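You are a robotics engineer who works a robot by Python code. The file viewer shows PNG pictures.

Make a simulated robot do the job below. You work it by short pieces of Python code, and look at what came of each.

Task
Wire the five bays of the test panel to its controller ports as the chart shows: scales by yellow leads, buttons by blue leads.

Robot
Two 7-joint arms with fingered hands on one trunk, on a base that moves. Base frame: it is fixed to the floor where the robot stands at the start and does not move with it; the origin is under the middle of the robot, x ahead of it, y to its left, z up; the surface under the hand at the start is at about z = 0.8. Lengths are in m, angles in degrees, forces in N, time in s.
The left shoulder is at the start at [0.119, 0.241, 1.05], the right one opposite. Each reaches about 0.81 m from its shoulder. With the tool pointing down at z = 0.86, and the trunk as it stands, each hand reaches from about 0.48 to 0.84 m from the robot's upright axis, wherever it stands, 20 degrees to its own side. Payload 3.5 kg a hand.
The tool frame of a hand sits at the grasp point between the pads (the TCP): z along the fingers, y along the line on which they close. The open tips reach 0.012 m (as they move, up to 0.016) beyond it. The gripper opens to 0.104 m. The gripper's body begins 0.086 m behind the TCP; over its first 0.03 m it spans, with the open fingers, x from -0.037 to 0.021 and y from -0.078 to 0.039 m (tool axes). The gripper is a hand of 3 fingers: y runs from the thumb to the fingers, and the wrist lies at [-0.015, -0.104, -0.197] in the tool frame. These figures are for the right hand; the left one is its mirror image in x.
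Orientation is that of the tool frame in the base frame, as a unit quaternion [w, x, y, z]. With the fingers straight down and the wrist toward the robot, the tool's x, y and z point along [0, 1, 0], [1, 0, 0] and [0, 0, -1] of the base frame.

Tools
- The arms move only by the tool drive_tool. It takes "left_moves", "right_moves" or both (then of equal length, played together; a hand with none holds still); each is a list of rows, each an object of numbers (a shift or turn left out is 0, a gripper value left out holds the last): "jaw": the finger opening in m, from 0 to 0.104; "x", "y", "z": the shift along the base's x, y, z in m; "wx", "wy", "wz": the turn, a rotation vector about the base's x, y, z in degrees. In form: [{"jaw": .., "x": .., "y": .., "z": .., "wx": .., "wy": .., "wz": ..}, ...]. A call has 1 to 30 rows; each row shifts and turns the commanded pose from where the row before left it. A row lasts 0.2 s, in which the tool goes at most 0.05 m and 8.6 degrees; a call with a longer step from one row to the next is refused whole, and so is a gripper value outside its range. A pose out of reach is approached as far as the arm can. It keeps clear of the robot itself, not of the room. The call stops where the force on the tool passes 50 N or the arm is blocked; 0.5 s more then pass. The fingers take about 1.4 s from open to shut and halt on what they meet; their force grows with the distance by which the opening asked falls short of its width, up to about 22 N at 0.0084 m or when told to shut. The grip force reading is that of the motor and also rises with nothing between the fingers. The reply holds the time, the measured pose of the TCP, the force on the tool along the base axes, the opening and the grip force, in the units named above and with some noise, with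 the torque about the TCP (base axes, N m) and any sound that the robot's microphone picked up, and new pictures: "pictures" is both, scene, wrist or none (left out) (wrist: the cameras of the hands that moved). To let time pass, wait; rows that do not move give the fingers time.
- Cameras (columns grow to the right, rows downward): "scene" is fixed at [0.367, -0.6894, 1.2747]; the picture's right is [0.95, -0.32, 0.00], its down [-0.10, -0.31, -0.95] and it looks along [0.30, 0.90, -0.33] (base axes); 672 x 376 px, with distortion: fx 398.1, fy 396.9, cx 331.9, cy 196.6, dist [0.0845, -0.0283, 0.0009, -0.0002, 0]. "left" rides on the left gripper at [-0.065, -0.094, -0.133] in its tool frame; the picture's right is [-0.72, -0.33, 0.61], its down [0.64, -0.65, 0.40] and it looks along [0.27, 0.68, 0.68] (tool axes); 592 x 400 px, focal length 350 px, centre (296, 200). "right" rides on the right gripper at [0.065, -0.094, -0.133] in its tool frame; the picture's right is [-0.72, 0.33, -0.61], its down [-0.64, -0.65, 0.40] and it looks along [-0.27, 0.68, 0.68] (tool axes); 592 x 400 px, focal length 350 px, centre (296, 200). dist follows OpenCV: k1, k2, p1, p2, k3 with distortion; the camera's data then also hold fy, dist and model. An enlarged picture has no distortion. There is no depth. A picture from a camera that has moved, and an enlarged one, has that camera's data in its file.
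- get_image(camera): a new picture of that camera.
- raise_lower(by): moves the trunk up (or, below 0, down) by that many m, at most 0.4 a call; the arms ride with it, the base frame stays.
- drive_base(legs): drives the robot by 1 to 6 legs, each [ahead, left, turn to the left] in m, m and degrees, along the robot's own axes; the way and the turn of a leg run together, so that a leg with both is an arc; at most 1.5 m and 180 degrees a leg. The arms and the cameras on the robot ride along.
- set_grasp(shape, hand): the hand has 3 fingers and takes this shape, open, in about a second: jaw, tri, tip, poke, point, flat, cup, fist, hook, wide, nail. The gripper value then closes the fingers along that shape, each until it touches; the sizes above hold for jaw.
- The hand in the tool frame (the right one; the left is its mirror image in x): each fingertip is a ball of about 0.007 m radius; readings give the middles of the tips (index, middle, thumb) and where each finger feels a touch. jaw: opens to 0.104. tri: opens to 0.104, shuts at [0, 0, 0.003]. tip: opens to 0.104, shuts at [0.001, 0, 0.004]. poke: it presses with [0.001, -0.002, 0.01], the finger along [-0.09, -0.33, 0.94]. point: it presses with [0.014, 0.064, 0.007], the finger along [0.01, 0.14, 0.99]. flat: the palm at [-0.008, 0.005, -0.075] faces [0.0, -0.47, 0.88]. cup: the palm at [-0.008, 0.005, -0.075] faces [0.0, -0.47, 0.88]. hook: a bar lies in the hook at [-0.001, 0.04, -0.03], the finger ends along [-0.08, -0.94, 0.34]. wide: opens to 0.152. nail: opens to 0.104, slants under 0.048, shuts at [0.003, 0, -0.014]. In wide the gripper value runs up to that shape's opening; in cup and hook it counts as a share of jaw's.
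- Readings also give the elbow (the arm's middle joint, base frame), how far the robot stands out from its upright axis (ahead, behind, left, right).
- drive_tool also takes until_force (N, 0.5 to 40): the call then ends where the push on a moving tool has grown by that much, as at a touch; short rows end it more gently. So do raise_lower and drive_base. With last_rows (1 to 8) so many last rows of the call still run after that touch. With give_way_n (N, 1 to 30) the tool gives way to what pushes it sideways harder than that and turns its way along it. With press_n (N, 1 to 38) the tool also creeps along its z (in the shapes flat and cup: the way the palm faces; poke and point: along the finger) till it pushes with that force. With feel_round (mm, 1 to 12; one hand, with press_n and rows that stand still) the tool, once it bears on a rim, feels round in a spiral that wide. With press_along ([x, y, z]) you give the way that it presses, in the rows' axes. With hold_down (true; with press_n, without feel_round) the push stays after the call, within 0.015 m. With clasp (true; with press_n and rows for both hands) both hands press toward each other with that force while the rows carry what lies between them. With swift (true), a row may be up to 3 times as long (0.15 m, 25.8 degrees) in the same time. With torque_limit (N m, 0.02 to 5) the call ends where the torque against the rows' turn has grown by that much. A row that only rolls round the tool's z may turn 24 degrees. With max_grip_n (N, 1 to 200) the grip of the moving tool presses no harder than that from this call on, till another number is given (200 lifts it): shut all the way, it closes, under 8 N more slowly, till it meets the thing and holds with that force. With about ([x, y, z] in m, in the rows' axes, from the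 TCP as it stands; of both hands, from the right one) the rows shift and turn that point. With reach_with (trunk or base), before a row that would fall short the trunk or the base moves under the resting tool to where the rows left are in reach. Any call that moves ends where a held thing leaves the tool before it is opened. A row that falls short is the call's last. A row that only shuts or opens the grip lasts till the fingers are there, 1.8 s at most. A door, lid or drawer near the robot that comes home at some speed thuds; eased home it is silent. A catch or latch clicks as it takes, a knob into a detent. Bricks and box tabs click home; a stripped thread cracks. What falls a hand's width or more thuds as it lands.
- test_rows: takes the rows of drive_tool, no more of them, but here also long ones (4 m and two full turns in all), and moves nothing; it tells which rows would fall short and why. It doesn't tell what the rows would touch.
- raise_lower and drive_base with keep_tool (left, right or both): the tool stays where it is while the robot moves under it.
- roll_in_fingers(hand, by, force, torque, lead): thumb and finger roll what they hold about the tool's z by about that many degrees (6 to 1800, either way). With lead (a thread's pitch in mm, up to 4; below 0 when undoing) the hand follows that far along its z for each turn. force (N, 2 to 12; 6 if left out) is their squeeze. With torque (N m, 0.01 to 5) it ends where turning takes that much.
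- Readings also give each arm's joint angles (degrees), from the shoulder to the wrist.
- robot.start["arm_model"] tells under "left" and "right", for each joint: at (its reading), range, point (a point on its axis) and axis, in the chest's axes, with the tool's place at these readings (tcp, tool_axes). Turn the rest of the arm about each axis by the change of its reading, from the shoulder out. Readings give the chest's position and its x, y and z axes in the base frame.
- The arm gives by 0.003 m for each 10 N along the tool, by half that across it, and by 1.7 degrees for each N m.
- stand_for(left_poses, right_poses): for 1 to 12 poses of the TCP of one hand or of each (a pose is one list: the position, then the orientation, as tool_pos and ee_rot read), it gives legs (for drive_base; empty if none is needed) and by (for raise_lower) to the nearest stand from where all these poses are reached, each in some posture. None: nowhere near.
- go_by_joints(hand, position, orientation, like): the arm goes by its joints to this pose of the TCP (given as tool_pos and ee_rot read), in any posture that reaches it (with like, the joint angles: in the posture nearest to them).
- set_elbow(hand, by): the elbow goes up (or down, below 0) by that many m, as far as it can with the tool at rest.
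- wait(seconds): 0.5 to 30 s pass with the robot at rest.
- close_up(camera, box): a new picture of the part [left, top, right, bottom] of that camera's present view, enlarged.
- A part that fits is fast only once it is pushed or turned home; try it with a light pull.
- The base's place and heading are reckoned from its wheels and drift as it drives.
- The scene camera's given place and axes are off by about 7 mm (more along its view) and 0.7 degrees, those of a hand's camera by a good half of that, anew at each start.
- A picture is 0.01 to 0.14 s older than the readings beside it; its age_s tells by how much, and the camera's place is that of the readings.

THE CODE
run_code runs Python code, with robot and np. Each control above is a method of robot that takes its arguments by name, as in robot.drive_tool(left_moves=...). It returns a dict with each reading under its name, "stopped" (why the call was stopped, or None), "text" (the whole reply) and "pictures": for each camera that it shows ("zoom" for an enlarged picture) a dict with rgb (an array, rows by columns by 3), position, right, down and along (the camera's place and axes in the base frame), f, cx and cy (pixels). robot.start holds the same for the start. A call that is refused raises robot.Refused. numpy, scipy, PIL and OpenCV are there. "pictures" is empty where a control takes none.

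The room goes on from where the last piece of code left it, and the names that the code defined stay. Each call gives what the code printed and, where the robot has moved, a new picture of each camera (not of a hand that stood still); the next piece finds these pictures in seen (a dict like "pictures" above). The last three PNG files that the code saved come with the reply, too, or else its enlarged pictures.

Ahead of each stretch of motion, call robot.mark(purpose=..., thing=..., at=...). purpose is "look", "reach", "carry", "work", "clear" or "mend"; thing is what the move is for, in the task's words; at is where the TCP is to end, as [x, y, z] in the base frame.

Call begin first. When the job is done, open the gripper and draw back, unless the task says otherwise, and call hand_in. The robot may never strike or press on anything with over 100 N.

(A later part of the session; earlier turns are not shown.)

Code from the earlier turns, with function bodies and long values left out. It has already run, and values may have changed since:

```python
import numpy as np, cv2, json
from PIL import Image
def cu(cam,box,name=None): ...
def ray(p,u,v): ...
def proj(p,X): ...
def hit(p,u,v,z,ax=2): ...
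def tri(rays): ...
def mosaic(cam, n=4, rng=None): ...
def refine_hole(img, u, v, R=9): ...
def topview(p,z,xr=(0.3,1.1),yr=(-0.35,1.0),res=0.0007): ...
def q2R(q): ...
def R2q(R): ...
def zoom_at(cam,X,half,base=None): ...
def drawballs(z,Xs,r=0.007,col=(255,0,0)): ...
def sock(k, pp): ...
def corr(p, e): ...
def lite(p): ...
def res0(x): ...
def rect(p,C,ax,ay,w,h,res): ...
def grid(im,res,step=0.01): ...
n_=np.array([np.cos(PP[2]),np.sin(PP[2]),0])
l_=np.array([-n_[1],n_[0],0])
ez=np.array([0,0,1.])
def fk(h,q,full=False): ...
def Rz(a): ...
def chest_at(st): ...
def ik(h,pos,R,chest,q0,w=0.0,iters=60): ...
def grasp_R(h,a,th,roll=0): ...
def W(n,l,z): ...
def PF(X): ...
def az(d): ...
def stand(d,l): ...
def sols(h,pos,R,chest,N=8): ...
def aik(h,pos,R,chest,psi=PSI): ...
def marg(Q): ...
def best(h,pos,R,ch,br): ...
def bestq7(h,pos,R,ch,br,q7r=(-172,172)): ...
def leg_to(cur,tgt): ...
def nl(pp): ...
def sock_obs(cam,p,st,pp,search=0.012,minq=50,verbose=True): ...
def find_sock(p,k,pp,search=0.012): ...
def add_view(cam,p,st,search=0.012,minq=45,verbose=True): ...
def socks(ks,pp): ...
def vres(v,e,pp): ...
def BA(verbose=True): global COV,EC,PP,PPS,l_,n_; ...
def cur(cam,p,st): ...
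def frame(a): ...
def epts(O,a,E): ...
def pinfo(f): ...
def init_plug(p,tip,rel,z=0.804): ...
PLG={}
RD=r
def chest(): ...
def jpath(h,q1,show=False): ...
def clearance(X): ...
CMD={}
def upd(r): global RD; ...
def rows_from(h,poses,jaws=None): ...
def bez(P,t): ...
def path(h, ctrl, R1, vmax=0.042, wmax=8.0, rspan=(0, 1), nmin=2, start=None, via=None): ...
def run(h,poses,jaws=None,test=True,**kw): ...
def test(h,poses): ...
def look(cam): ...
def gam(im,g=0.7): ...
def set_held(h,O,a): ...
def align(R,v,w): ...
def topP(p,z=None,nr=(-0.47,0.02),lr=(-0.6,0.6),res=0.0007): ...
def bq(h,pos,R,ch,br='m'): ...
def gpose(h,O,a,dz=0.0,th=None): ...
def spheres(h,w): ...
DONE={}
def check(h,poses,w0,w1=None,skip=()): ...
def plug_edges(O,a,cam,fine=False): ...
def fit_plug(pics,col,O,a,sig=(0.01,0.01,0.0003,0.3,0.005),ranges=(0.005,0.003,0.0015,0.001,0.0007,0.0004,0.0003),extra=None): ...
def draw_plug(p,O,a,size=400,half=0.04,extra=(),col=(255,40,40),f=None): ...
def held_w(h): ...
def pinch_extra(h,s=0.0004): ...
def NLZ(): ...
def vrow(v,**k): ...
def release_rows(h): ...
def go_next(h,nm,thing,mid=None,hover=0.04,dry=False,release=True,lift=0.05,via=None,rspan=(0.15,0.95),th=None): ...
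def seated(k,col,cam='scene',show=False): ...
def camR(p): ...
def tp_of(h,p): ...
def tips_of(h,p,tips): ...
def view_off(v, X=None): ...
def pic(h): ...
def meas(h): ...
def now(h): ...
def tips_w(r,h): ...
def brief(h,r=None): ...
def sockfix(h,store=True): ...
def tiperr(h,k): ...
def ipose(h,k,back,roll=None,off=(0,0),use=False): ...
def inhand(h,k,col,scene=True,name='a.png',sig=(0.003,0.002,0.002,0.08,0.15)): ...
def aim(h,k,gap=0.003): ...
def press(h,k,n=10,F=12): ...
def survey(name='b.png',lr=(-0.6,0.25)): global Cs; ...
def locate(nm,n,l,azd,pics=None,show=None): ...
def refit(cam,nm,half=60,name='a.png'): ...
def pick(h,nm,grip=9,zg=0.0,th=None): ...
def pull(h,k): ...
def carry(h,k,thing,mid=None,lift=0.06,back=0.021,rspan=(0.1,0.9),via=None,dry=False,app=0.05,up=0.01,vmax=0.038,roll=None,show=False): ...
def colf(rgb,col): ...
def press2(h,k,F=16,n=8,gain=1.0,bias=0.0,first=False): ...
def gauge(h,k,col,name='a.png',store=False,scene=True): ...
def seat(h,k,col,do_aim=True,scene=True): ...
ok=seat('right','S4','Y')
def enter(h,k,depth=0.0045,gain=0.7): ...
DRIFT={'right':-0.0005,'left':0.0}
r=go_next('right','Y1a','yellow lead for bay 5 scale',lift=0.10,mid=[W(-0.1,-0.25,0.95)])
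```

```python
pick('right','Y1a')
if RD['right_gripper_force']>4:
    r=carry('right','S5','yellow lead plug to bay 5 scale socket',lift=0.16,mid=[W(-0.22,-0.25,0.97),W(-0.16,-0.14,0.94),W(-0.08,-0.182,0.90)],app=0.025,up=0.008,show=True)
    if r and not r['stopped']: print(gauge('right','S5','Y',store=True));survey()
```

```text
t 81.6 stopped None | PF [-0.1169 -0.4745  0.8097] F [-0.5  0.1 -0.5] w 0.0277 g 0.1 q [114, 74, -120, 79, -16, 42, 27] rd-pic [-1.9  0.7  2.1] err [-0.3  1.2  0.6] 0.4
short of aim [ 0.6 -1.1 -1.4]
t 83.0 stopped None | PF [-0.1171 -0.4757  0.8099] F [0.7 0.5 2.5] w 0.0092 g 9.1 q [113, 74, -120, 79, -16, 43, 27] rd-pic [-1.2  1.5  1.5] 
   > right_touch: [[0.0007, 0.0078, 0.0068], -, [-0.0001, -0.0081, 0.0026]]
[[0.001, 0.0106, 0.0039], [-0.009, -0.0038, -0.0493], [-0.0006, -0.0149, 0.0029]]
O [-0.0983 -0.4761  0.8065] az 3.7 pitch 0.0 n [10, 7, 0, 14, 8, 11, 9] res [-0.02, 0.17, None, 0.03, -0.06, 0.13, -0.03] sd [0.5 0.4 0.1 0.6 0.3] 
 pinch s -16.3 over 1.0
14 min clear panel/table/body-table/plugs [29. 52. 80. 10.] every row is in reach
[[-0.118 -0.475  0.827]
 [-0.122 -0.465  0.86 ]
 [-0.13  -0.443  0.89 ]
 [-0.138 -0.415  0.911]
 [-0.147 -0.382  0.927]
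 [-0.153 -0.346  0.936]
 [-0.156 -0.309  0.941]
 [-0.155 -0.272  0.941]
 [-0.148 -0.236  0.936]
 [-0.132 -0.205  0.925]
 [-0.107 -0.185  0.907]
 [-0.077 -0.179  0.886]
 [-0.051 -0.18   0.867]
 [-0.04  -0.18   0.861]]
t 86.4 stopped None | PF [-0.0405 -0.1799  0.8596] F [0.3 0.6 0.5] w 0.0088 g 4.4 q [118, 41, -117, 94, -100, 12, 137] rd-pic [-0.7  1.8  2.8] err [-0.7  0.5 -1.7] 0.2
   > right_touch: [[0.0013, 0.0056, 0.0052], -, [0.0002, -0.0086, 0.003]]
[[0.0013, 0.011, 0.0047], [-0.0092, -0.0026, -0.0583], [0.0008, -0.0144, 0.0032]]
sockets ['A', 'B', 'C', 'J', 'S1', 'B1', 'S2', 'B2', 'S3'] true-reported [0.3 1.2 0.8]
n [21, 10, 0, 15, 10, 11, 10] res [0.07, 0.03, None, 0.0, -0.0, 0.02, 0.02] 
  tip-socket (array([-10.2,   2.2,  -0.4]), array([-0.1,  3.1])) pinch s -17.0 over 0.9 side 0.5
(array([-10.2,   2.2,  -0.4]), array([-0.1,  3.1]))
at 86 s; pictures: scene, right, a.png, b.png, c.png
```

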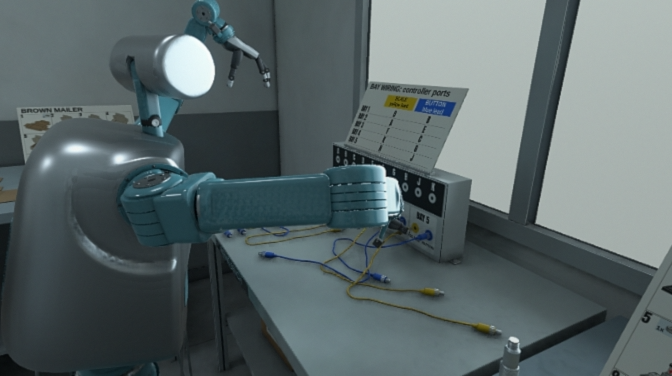

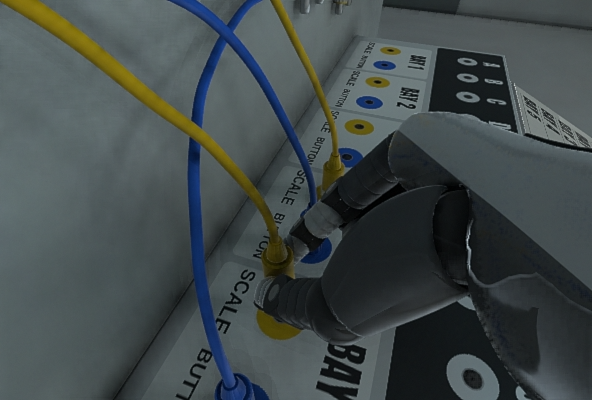

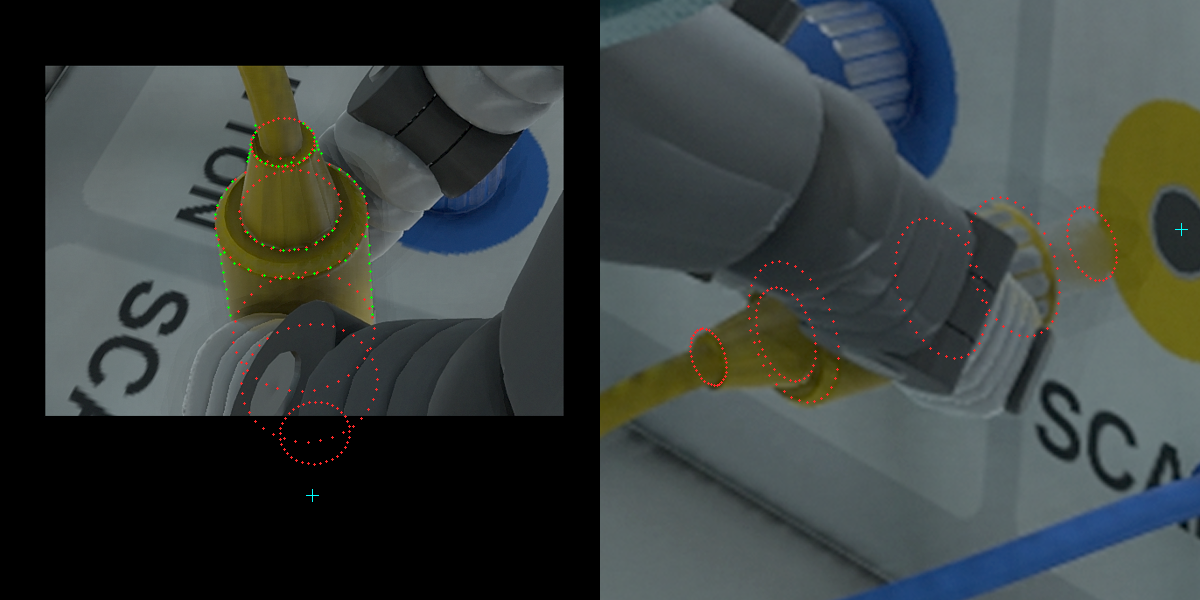

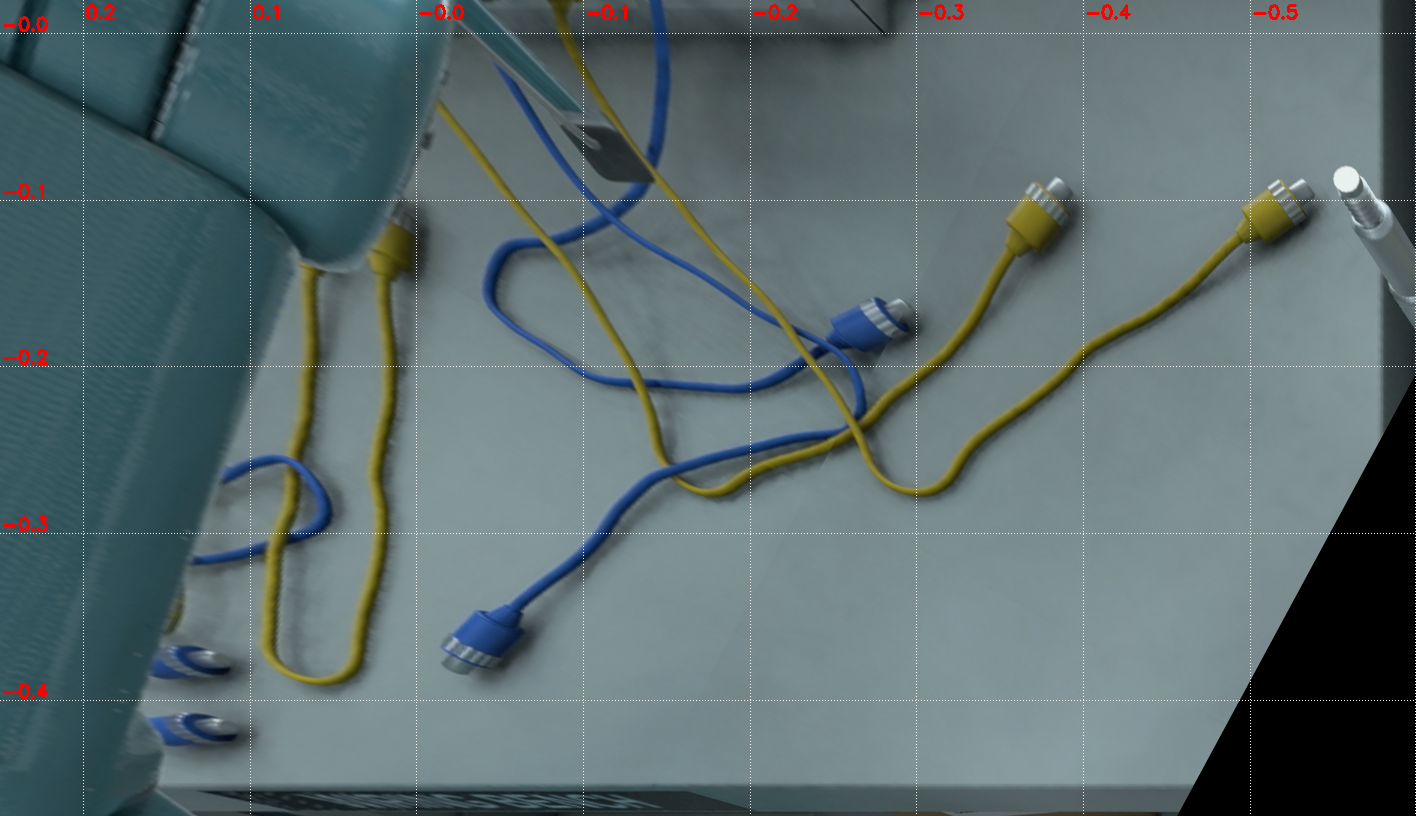

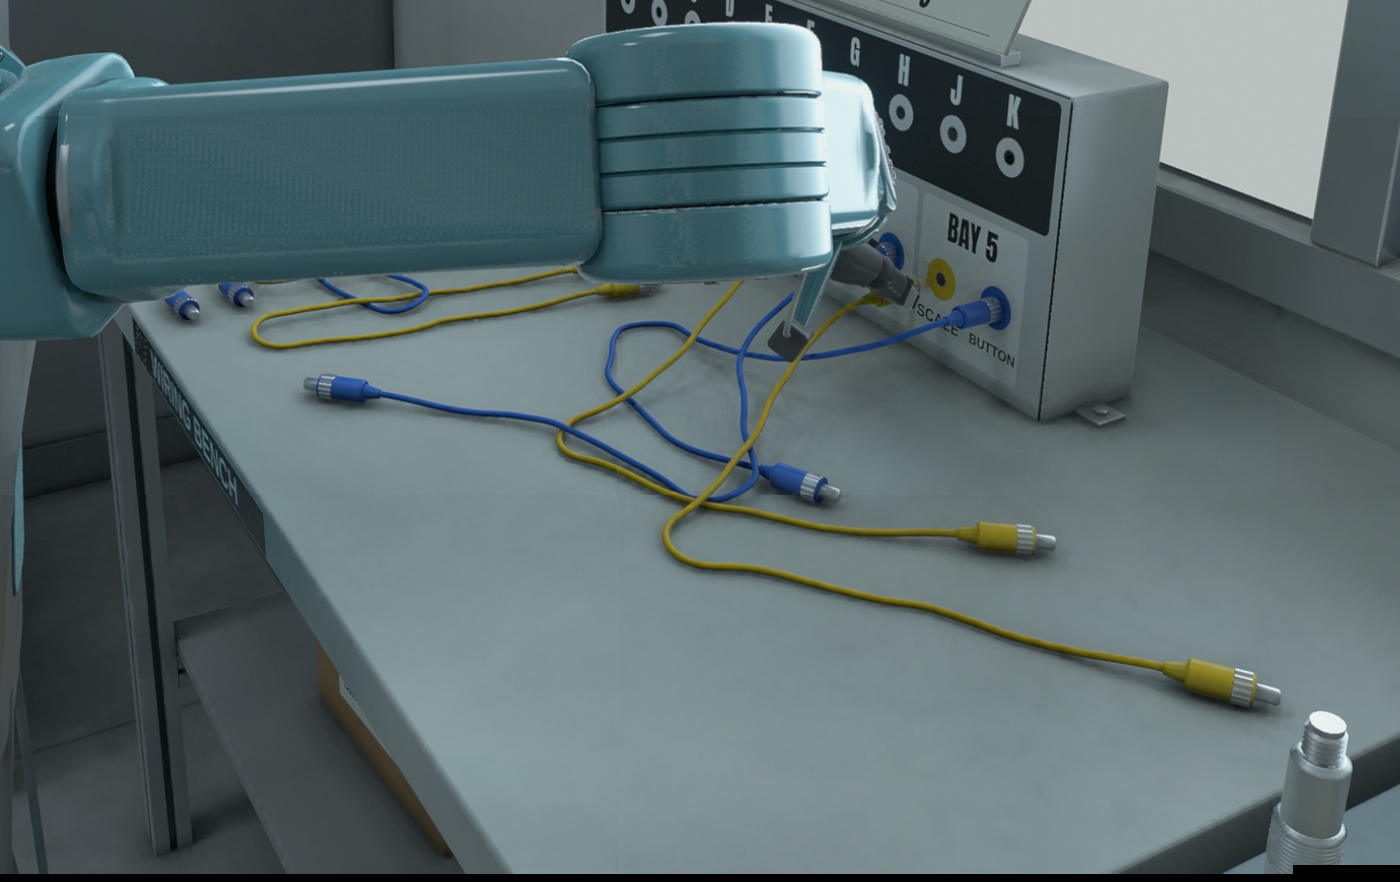

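```python
ok=seat('right','S5','Y');print(ok)
```

```text
t 87.5 stopped None | PF [-0.0317 -0.1835  0.8613] F [ 0.  -0.4 -0.4] w 0.009 g 4.1 q [116, 41, -113, 90, -83, 16, 120] rd-pic [-1.8  1.4  1.9] err [ 1.3 -1.3 -0.4] 0.4
   > right_touch: [[0.0008, 0.0066, 0.004], -, [0.0011, -0.0096, 0.0025]]
sockets ['A', 'B', 'C', 'D', 'J', 'S1', 'B1', 'S2', 'B2', 'S3', 'B3'] true-reported [-0.4  0.8  0.1]
n [22, 10, 0, 15, 11, 11, 10] res [0.08, 0.04, None, -0.0, -0.01, 0.01, 0.01] 
  tip-socket (array([-2.3, -2.1, -0.5]), array([-0.9,  0.8])) pinch s -17.1 over 0.8 side 0.6
t 89.2 stopped None | PF [-0.0262 -0.1818  0.8621] F [-3.7 -0.  -0.1] w 0.0089 g 8.3 q [115, 40, -112, 88, -81, 17, 117] rd-pic [-1.6  0.7  0.9] 
   > right_touch: [[0.0007, 0.0049, 0.0033], -, [0.0014, -0.0078, 0.0035]]
(array([ 3.2, -0.4,  0.2]), array([-0.9,  0.8]))
sockets ['A', 'B', 'C', 'D', 'J', 'S1', 'B1', 'S2', 'B2', 'S3', 'B3'] true-reported [ 0.2  0.7 -0.3]
n [21, 10, 0, 16, 11, 11, 11] res [0.07, 0.06, None, 0.01, 0.01, 0.04, 0.0] 
  tip-socket (array([ 2.8, -0.2,  0.3]), array([-0.5,  1.9])) pinch s -16.1 over 1.0 side 0.9
t 91.1 stopped None | PF [-0.0178 -0.1818  0.8626] F [-10.   -0.7   1.1] w 0.0066 g 20.3 q [113, 39, -109, 85, -77, 20, 112] rd-pic [-0.6  0.6  1.8] 
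   > right_touch: [[0.0015, 0.0065, 0.0042], -, [0.0021, -0.0081, 0.0032]]
   > heard: snap
[[0.0018, 0.0097, 0.005], [-0.0092, -0.0024, -0.059], [0.0014, -0.0118, 0.0011]]
sockets ['A', 'B', 'C', 'D', 'E', 'J', 'S1', 'B1', 'S2', 'B2', 'S3', 'B3'] true-reported [ 0.6  0.4 -0.3]
n [17, 10, 0, 16, 10, 11, 10] res [0.1, 0.08, None, 0.0, 0.01, -0.0, 0.0] 
  tip-socket (array([10.5, -0.3,  0.5]), array([-1.1,  1.9])) pinch s -16.0 over 1.4 side 0.6
t 92.3 stopped None | PF [-0.0192 -0.1816  0.861 ] F [ 3.3  1.9 -1.6] w 0.0057 g 20.1 q [114, 39, -110, 87, -78, 18, 114] rd-pic [-1.1 -0.5  1.6] 
   > right_touch: [[0.0012, 0.0074, 0.0056], -, [0.0, -0.0073, 0.0035]]
pull moved [-1.9 -1.  -1.8] [[0.0017, 0.0114, 0.0051], [-0.0092, -0.0024, -0.059], [-0.0001, -0.0119, 0.0023]]
True
at 92 s; pictures: scene, right, b.png, c.png, a.png
```

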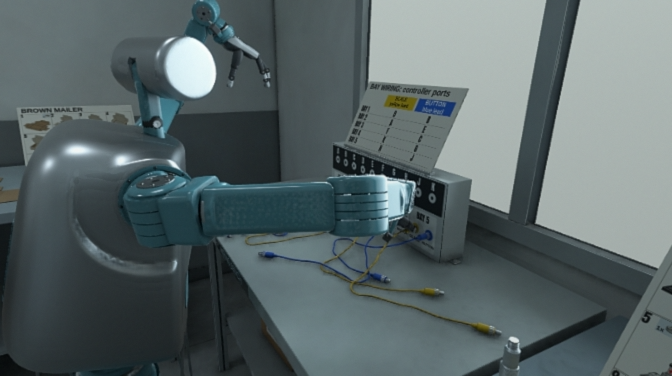

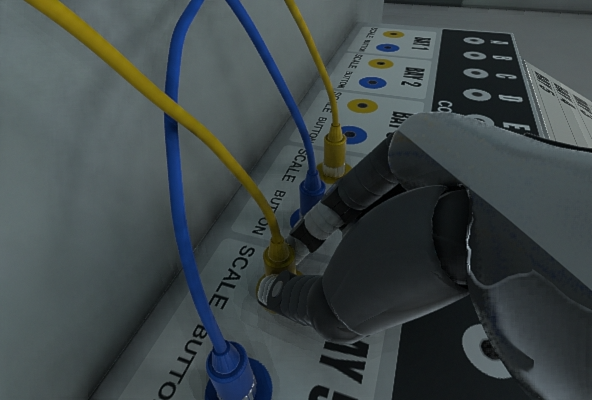

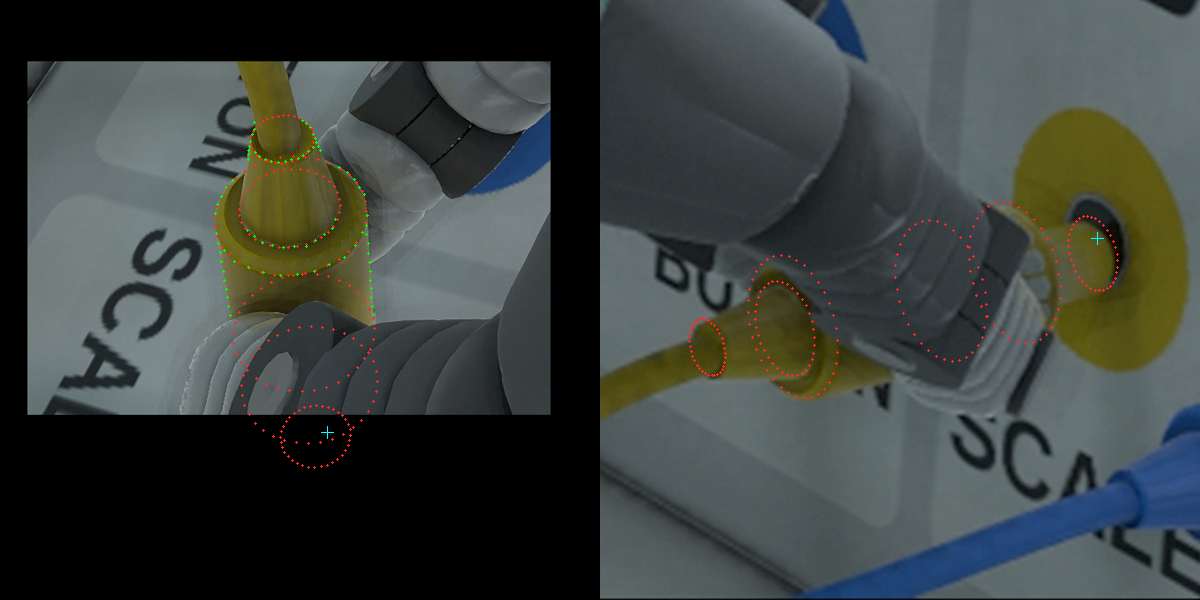

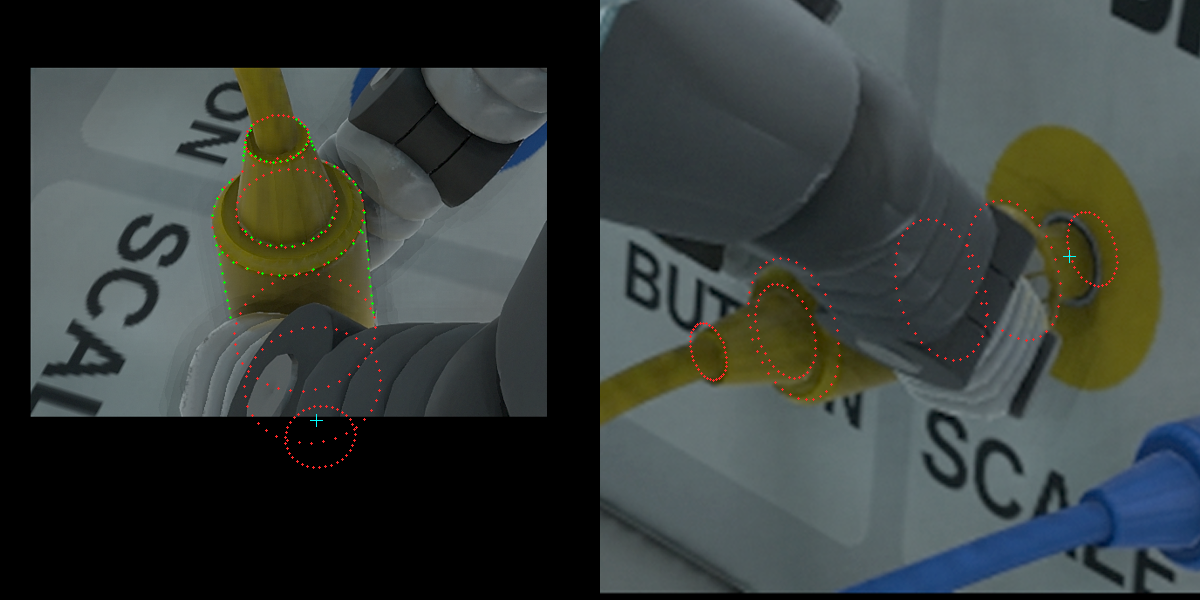

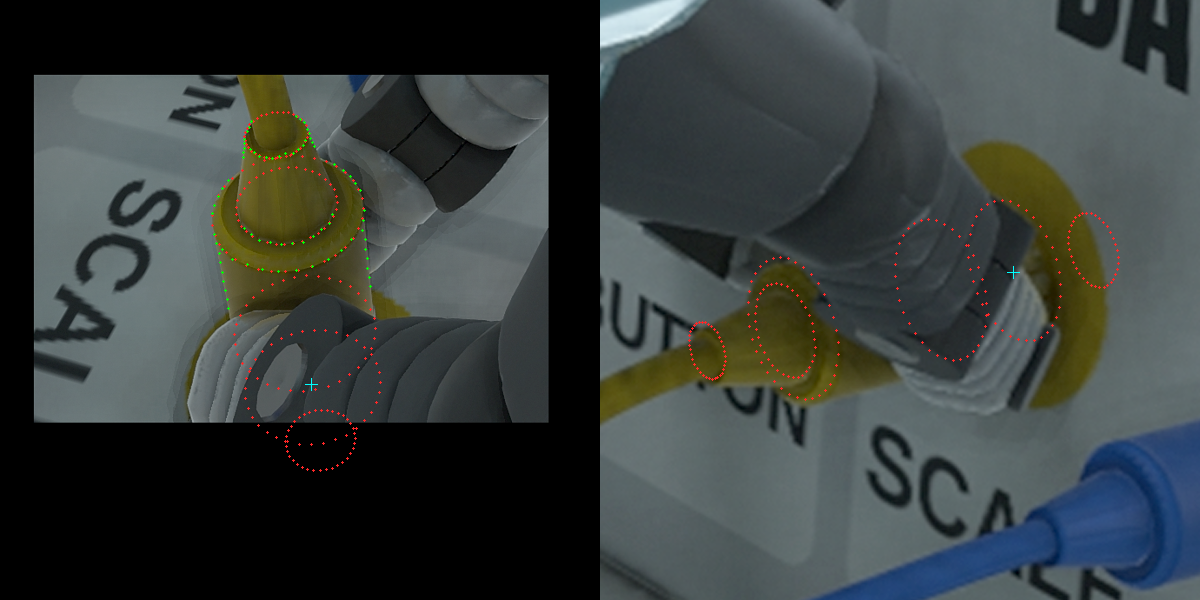

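```python
DONE['S5']='Y1a'
survey()
ims=[locate('Bb2',-0.362,-0.04,135),locate('Ba2',-0.173,-0.268,-66),locate('Y2b',-0.11,-0.372,-35),locate('Y1b',-0.108,-0.513,-48)]
Image.fromarray(np.hstack(ims)).save('a.png')
for nm in('Bb2','Ba2','Y2b','Y1b'):
    f=PLG[nm]
    for th in(50,42,35):
        p,R=gpose('right',f['O'],f['a'],0,th);print(nm,th,bq('right',p,R,chest(),'m'),bq('right',p,R,chest(),'p'))
```

```text
Bb2 O [-0.3762 -0.0364  0.805 ] az 134.9 pitch 0.0 n [24, 10, 11, 8, 0, 0, 0] res [0.05, 0.08, 0.07, 0.11, None, None, None] sd [0.3 0.6 0.3 1.5 0.2]
Ba2 O [-0.1726 -0.2913  0.805 ] az -64.3 pitch 0.0 n [23, 9, 8, 8, 0, 0, 0] res [0.1, 0.04, -0.04, -0.01, None, None, None] sd [0.4 0.5 0.3 1.3 0.2]
Y2b O [-0.1036 -0.3866  0.805 ] az -38.6 pitch -0.0 n [24, 10, 11, 8, 0, 0, 0] res [0.03, 0.06, -0.04, -0.03, None, None, None] sd [0.2 0.6 0.3 1.3 0.2]
Y1b O [-0.1043 -0.5302  0.805 ] az -56.9 pitch -0.0 n [24, 10, 9, 8, 0, 0, 0] res [0.07, 0.12, -0.07, -0.07, None, None, None] sd [0.2 0.5 0.3 1.2 0.2]
Bb2 50 (4, [87, 12, -82, 79, 128, -111, -166], [-0.33, -0.32, 0.95], 75) (22, [114, 6, -122, 79, -23, 93, -9], [-0.31, -0.29, 1.07], 119)
Bb2 42 (8, [95, 11, -91, 82, 130, -105, -163], [-0.32, -0.32, 0.99], 85) (24, [116, 5, -121, 82, -27, 90, -2], [-0.31, -0.29, 1.09], 119)
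Bb2 35 (12, [99, 10, -95, 85, 130, -102, -159], [-0.31, -0.31, 1.01], 90) (26, [118, 4, -120, 85, -30, 89, 5], [-0.31, -0.28, 1.1], 119)
Ba2 50 (16, [104, 39, -111, 127, 21, -98, 51], [-0.36, -0.46, 1.03], 100) (13, [122, 30, -131, 127, -151, 90, -112], [-0.35, -0.42, 1.11], 119)
Ba2 42 (16, [77, 44, -76, 128, 15, -98, 31], [-0.41, -0.48, 0.94], 75) (15, [126, 34, -131, 128, -147, 81, -111], [-0.36, -0.44, 1.12], 119)
Ba2 35 (16, [71, 45, -65, 128, 20, -95, 28], [-0.42, -0.48, 0.93], 70) (16, [114, 45, -115, 128, -147, 80, -123], [-0.39, -0.48, 1.07], 105)
Y2b 50 (24, [45, 60, -37, 119, 25, -53, -15], [-0.52, -0.54, 0.92], 70) (7, [45, 60, -37, 119, -155, 53, 165], [-0.52, -0.54, 0.92], 70)
Y2b 42 (28, [50, 61, -38, 116, 38, -55, -18], [-0.51, -0.54, 0.93], 70) (10, [125, 65, -130, 116, -153, 35, -156], [-0.47, -0.55, 1.08], 110)
Y2b 35 (32, [50, 58, -32, 112, 48, -59, -24], [-0.5, -0.53, 0.92], 65) (16, [50, 58, -32, 112, -132, 59, 156], [-0.5, -0.53, 0.92], 65)
Y1b 50 (35, [36, 63, -22, 108, 24, -53, -13], [-0.54, -0.55, 0.92], 70) (5, [36, 63, -22, 108, -156, 53, 167], [-0.54, -0.55, 0.92], 70)
Y1b 42 (39, [38, 61, -18, 105, 36, -56, -21], [-0.53, -0.54, 0.92], 65) (12, [38, 61, -18, 105, -144, 56, 159], [-0.53, -0.54, 0.92], 65)
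Y1b 35 (43, [40, 58, -14, 101, 45, -61, -26], [-0.52, -0.54, 0.91], 59) (18, [40, 58, -14, 101, -135, 61, 154], [-0.52, -0.54, 0.91], 59)
at 92 s; pictures: b.png, c.png, a.png
```

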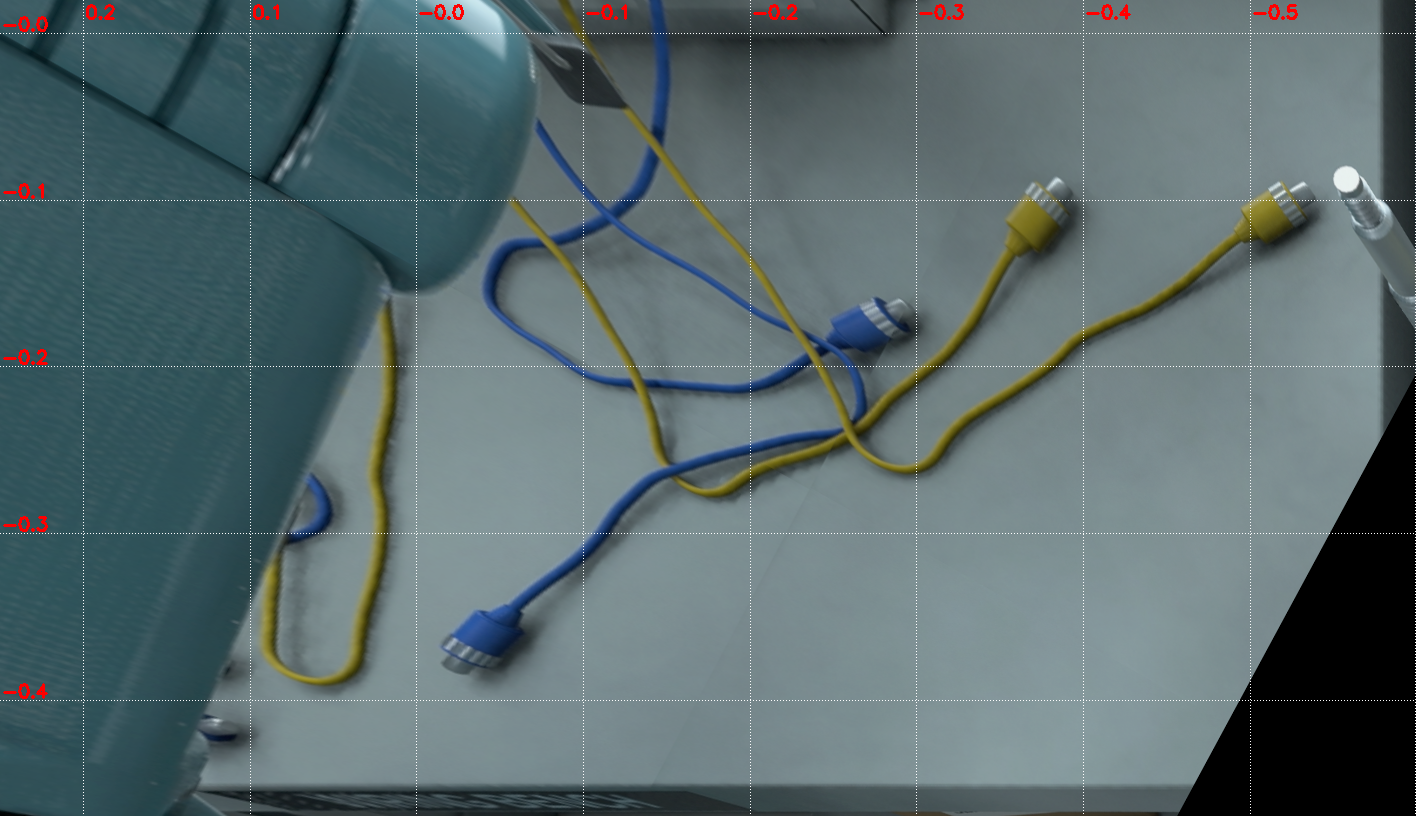

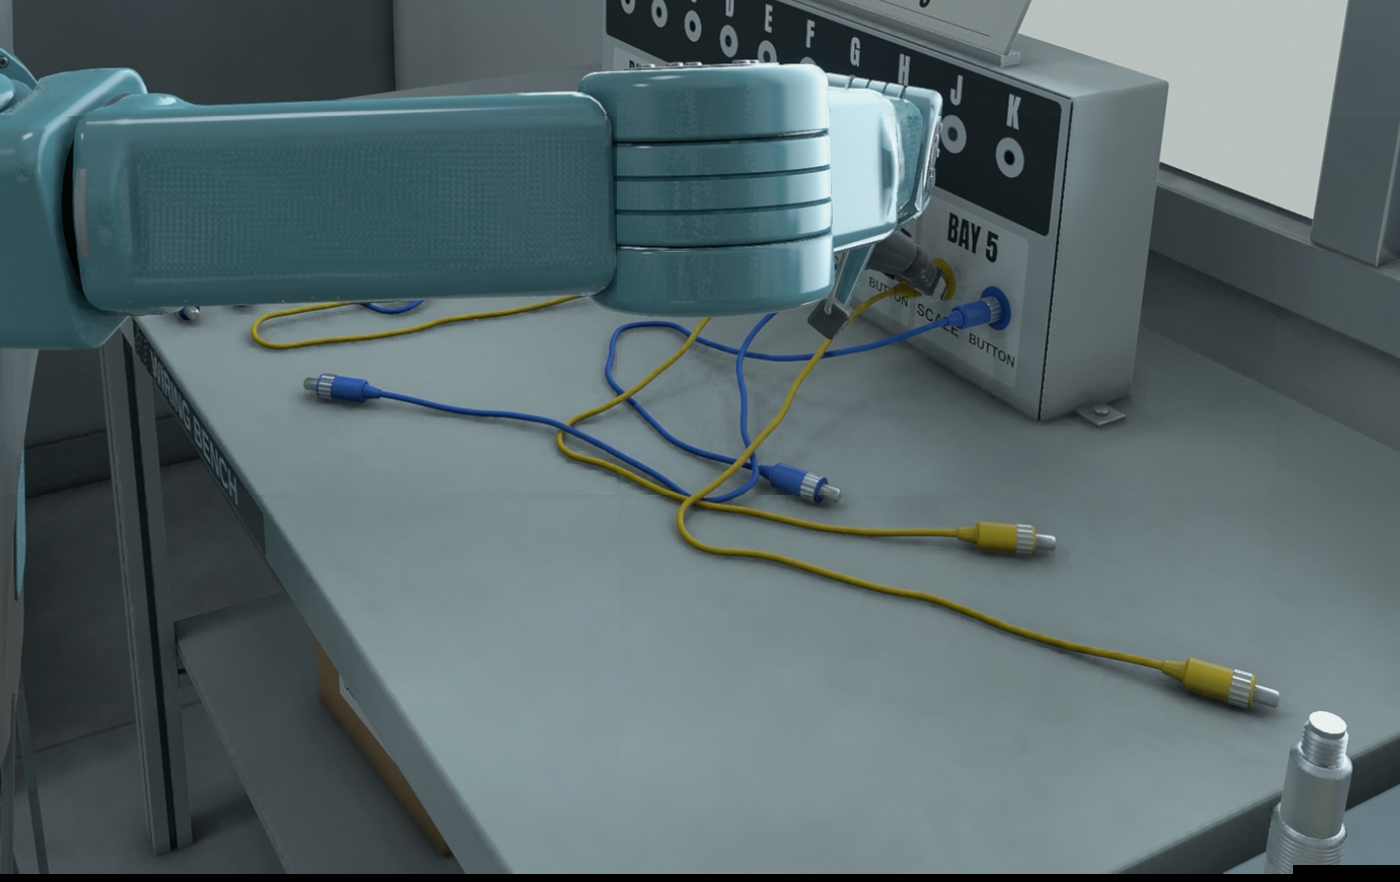

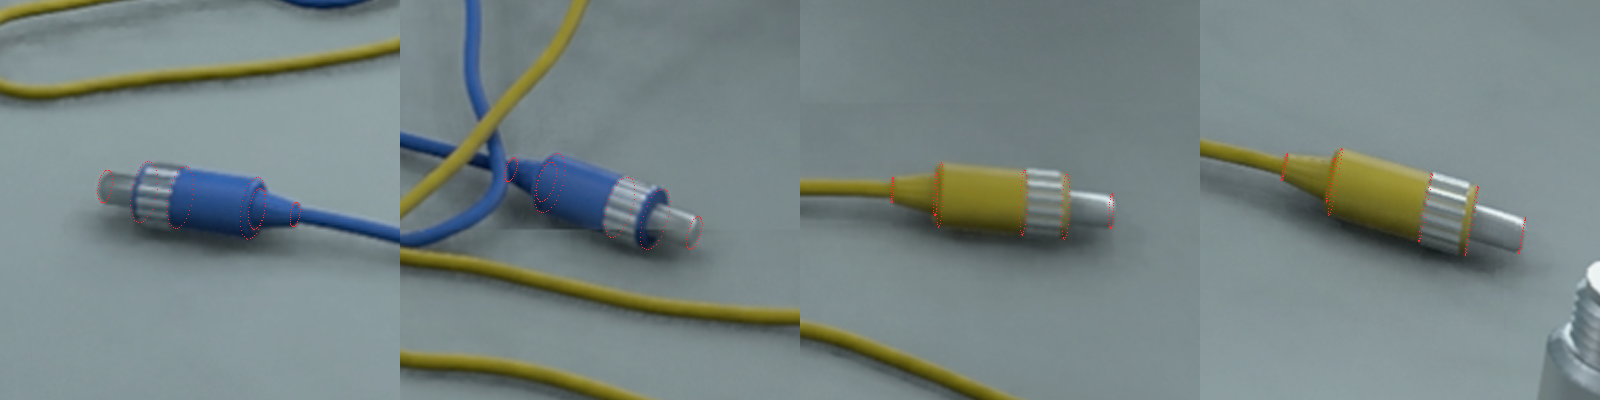

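```python
ps=go_next('right','Bb2','',lift=0.08,mid=[W(-0.2,-0.12,0.92)],dry=True);print(test('right',ps))
if 'every row' in test('right',ps):
    r=go_next('right','Bb2','free end of the bay 4 button lead',lift=0.08,mid=[W(-0.2,-0.12,0.92)]);refit('right','Bb2')
```

```text
22 min clear panel/table/body-table/plugs [65. 40. 68. 35.] every row is in reach
every row is in reach
right fingertips at the last pose, as now bent (base frame): [[0.504, 0.226, 0.847], [0.546, 0.213, 0.896], [0.518, 0.244, 0.85]]
22 min clear panel/table/body-table/plugs [65. 40. 68. 35.] every row is in reach
opened 0.0245 None None
t 99.0 stopped None | PF [-0.3632 -0.0499  0.8484] F [-0.  -0.1 -0.9] w 0.0245 g 0.2 q [96, 12, -88, 82, -43, 107, 14] rd-pic [-1.3 -0.9  2.9] err [-1.9  1.4 -0.2] 0.2
Bb2 O [-0.378  -0.0355  0.8043] az 134.5 pitch 0.5 n [23, 10, 10, 16, 8, 10, 11] res [0.01, 0.06, -0.0, 0.01, 0.22, 0.01, 0.01] sd [0.5 0.3 0.2 0.3 0.2] moved [-1.8  0.9 -0.7]
at 99 s; pictures: scene, right, a.png
```

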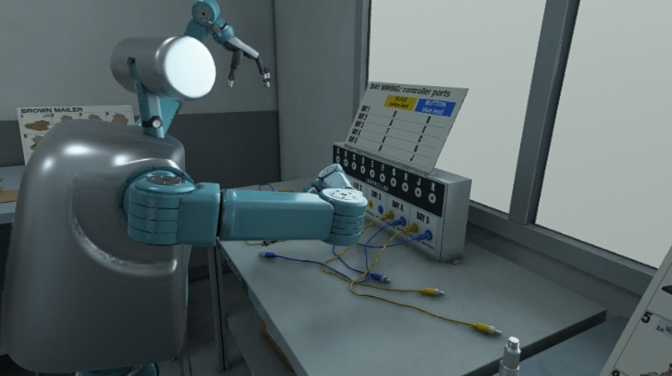

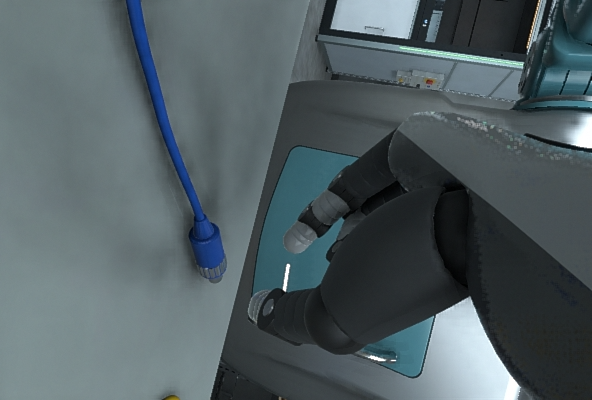

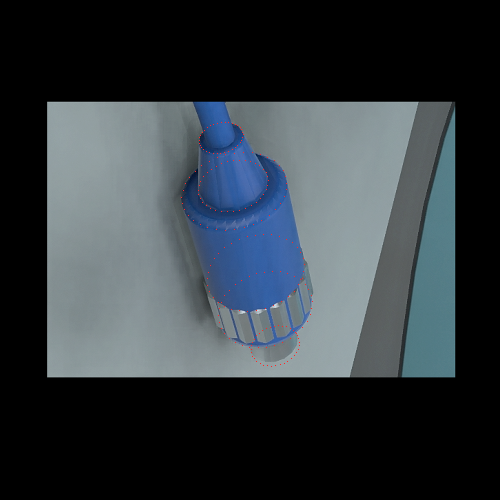

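```python
pick('right','Bb2')
if RD['right_gripper_force']>4:
    r=carry('right','G','free end of bay 4 button lead to port G',lift=0.12,mid=[W(-0.28,-0.06,0.96)],app=0.08,up=0.005,rspan=(0.05,0.85))
    if r and not r['stopped']: print(gauge('right','G','B',store=True));survey()
```

```text
t 100.1 stopped None | PF [-0.3629 -0.0517  0.81  ] F [0.3 0.2 1.6] w 0.0245 g 0.1 q [93, 12, -91, 80, -46, 105, 10] rd-pic [-1.3  1.2  0.8] err [ 0.4 -1.2  2.3] 0.1
   > right_touch: [-, -, [0.003, -0.0239, 0.0122]]
short of aim [-0.3 -0.9 -0.2]
t 101.3 stopped None | PF [-0.3629 -0.0516  0.8101] F [-1.1  0.5  2.3] w 0.0099 g 4.3 q [93, 12, -91, 80, -46, 105, 10] rd-pic [-1.3  1.2  0.7] 
   > right_touch: [[0.0016, 0.009, 0.0059], -, [0.0003, -0.007, 0.0026]]
[[-0.0005, 0.012, 0.0038], [-0.008, -0.0021, -0.0491], [-0.0001, -0.0123, 0.0032]]
O [-0.377  -0.0383  0.8068] az 134.1 pitch 0.1 n [22, 10, 0, 16, 9, 10, 6] res [0.03, 0.11, None, 0.02, -0.14, 0.07, -0.03] sd [0.4 0.3 0.1 0.5 0.3] 
 pinch s -16.5 over 1.3
23 min clear panel/table/body-table/plugs [30. 44. 71. 85.] every row is in reach
t 106.4 stopped None | PF [-0.0409 -0.0798  0.959 ] F [-0.9  0.3  0. ] w 0.0089 g 3.8 q [120, 29, -102, 91, -104, 30, 148] rd-pic [-1.1  1.6  0.1] err [-0.5 -1.  -2.3] 0.3
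   > right_touch: [[0.0018, 0.0073, 0.004], -, [0.001, -0.0079, 0.0035]]
[[0.0009, 0.0128, 0.0041], [-0.0078, -0.0025, -0.0578], [0.0, -0.0133, 0.003]]
sockets ['A', 'B', 'C', 'D', 'S1', 'B1', 'S2', 'B2', 'S3', 'B3', 'S4', 'B4'] true-reported [-0.3  1.8 -0.7]
n [21, 10, 0, 14, 11, 10, 9] res [-0.03, 0.01, None, 0.03, 0.03, 0.05, -0.01] 
  tip-socket (array([-12. ,   0.7,  -0.6]), array([2.1, 5.8])) pinch s -16.4 over 0.9 side 0.0
(array([-12. ,   0.7,  -0.6]), array([2.1, 5.8]))
at 107 s; pictures: scene, right, a.png, b.png, c.png
```

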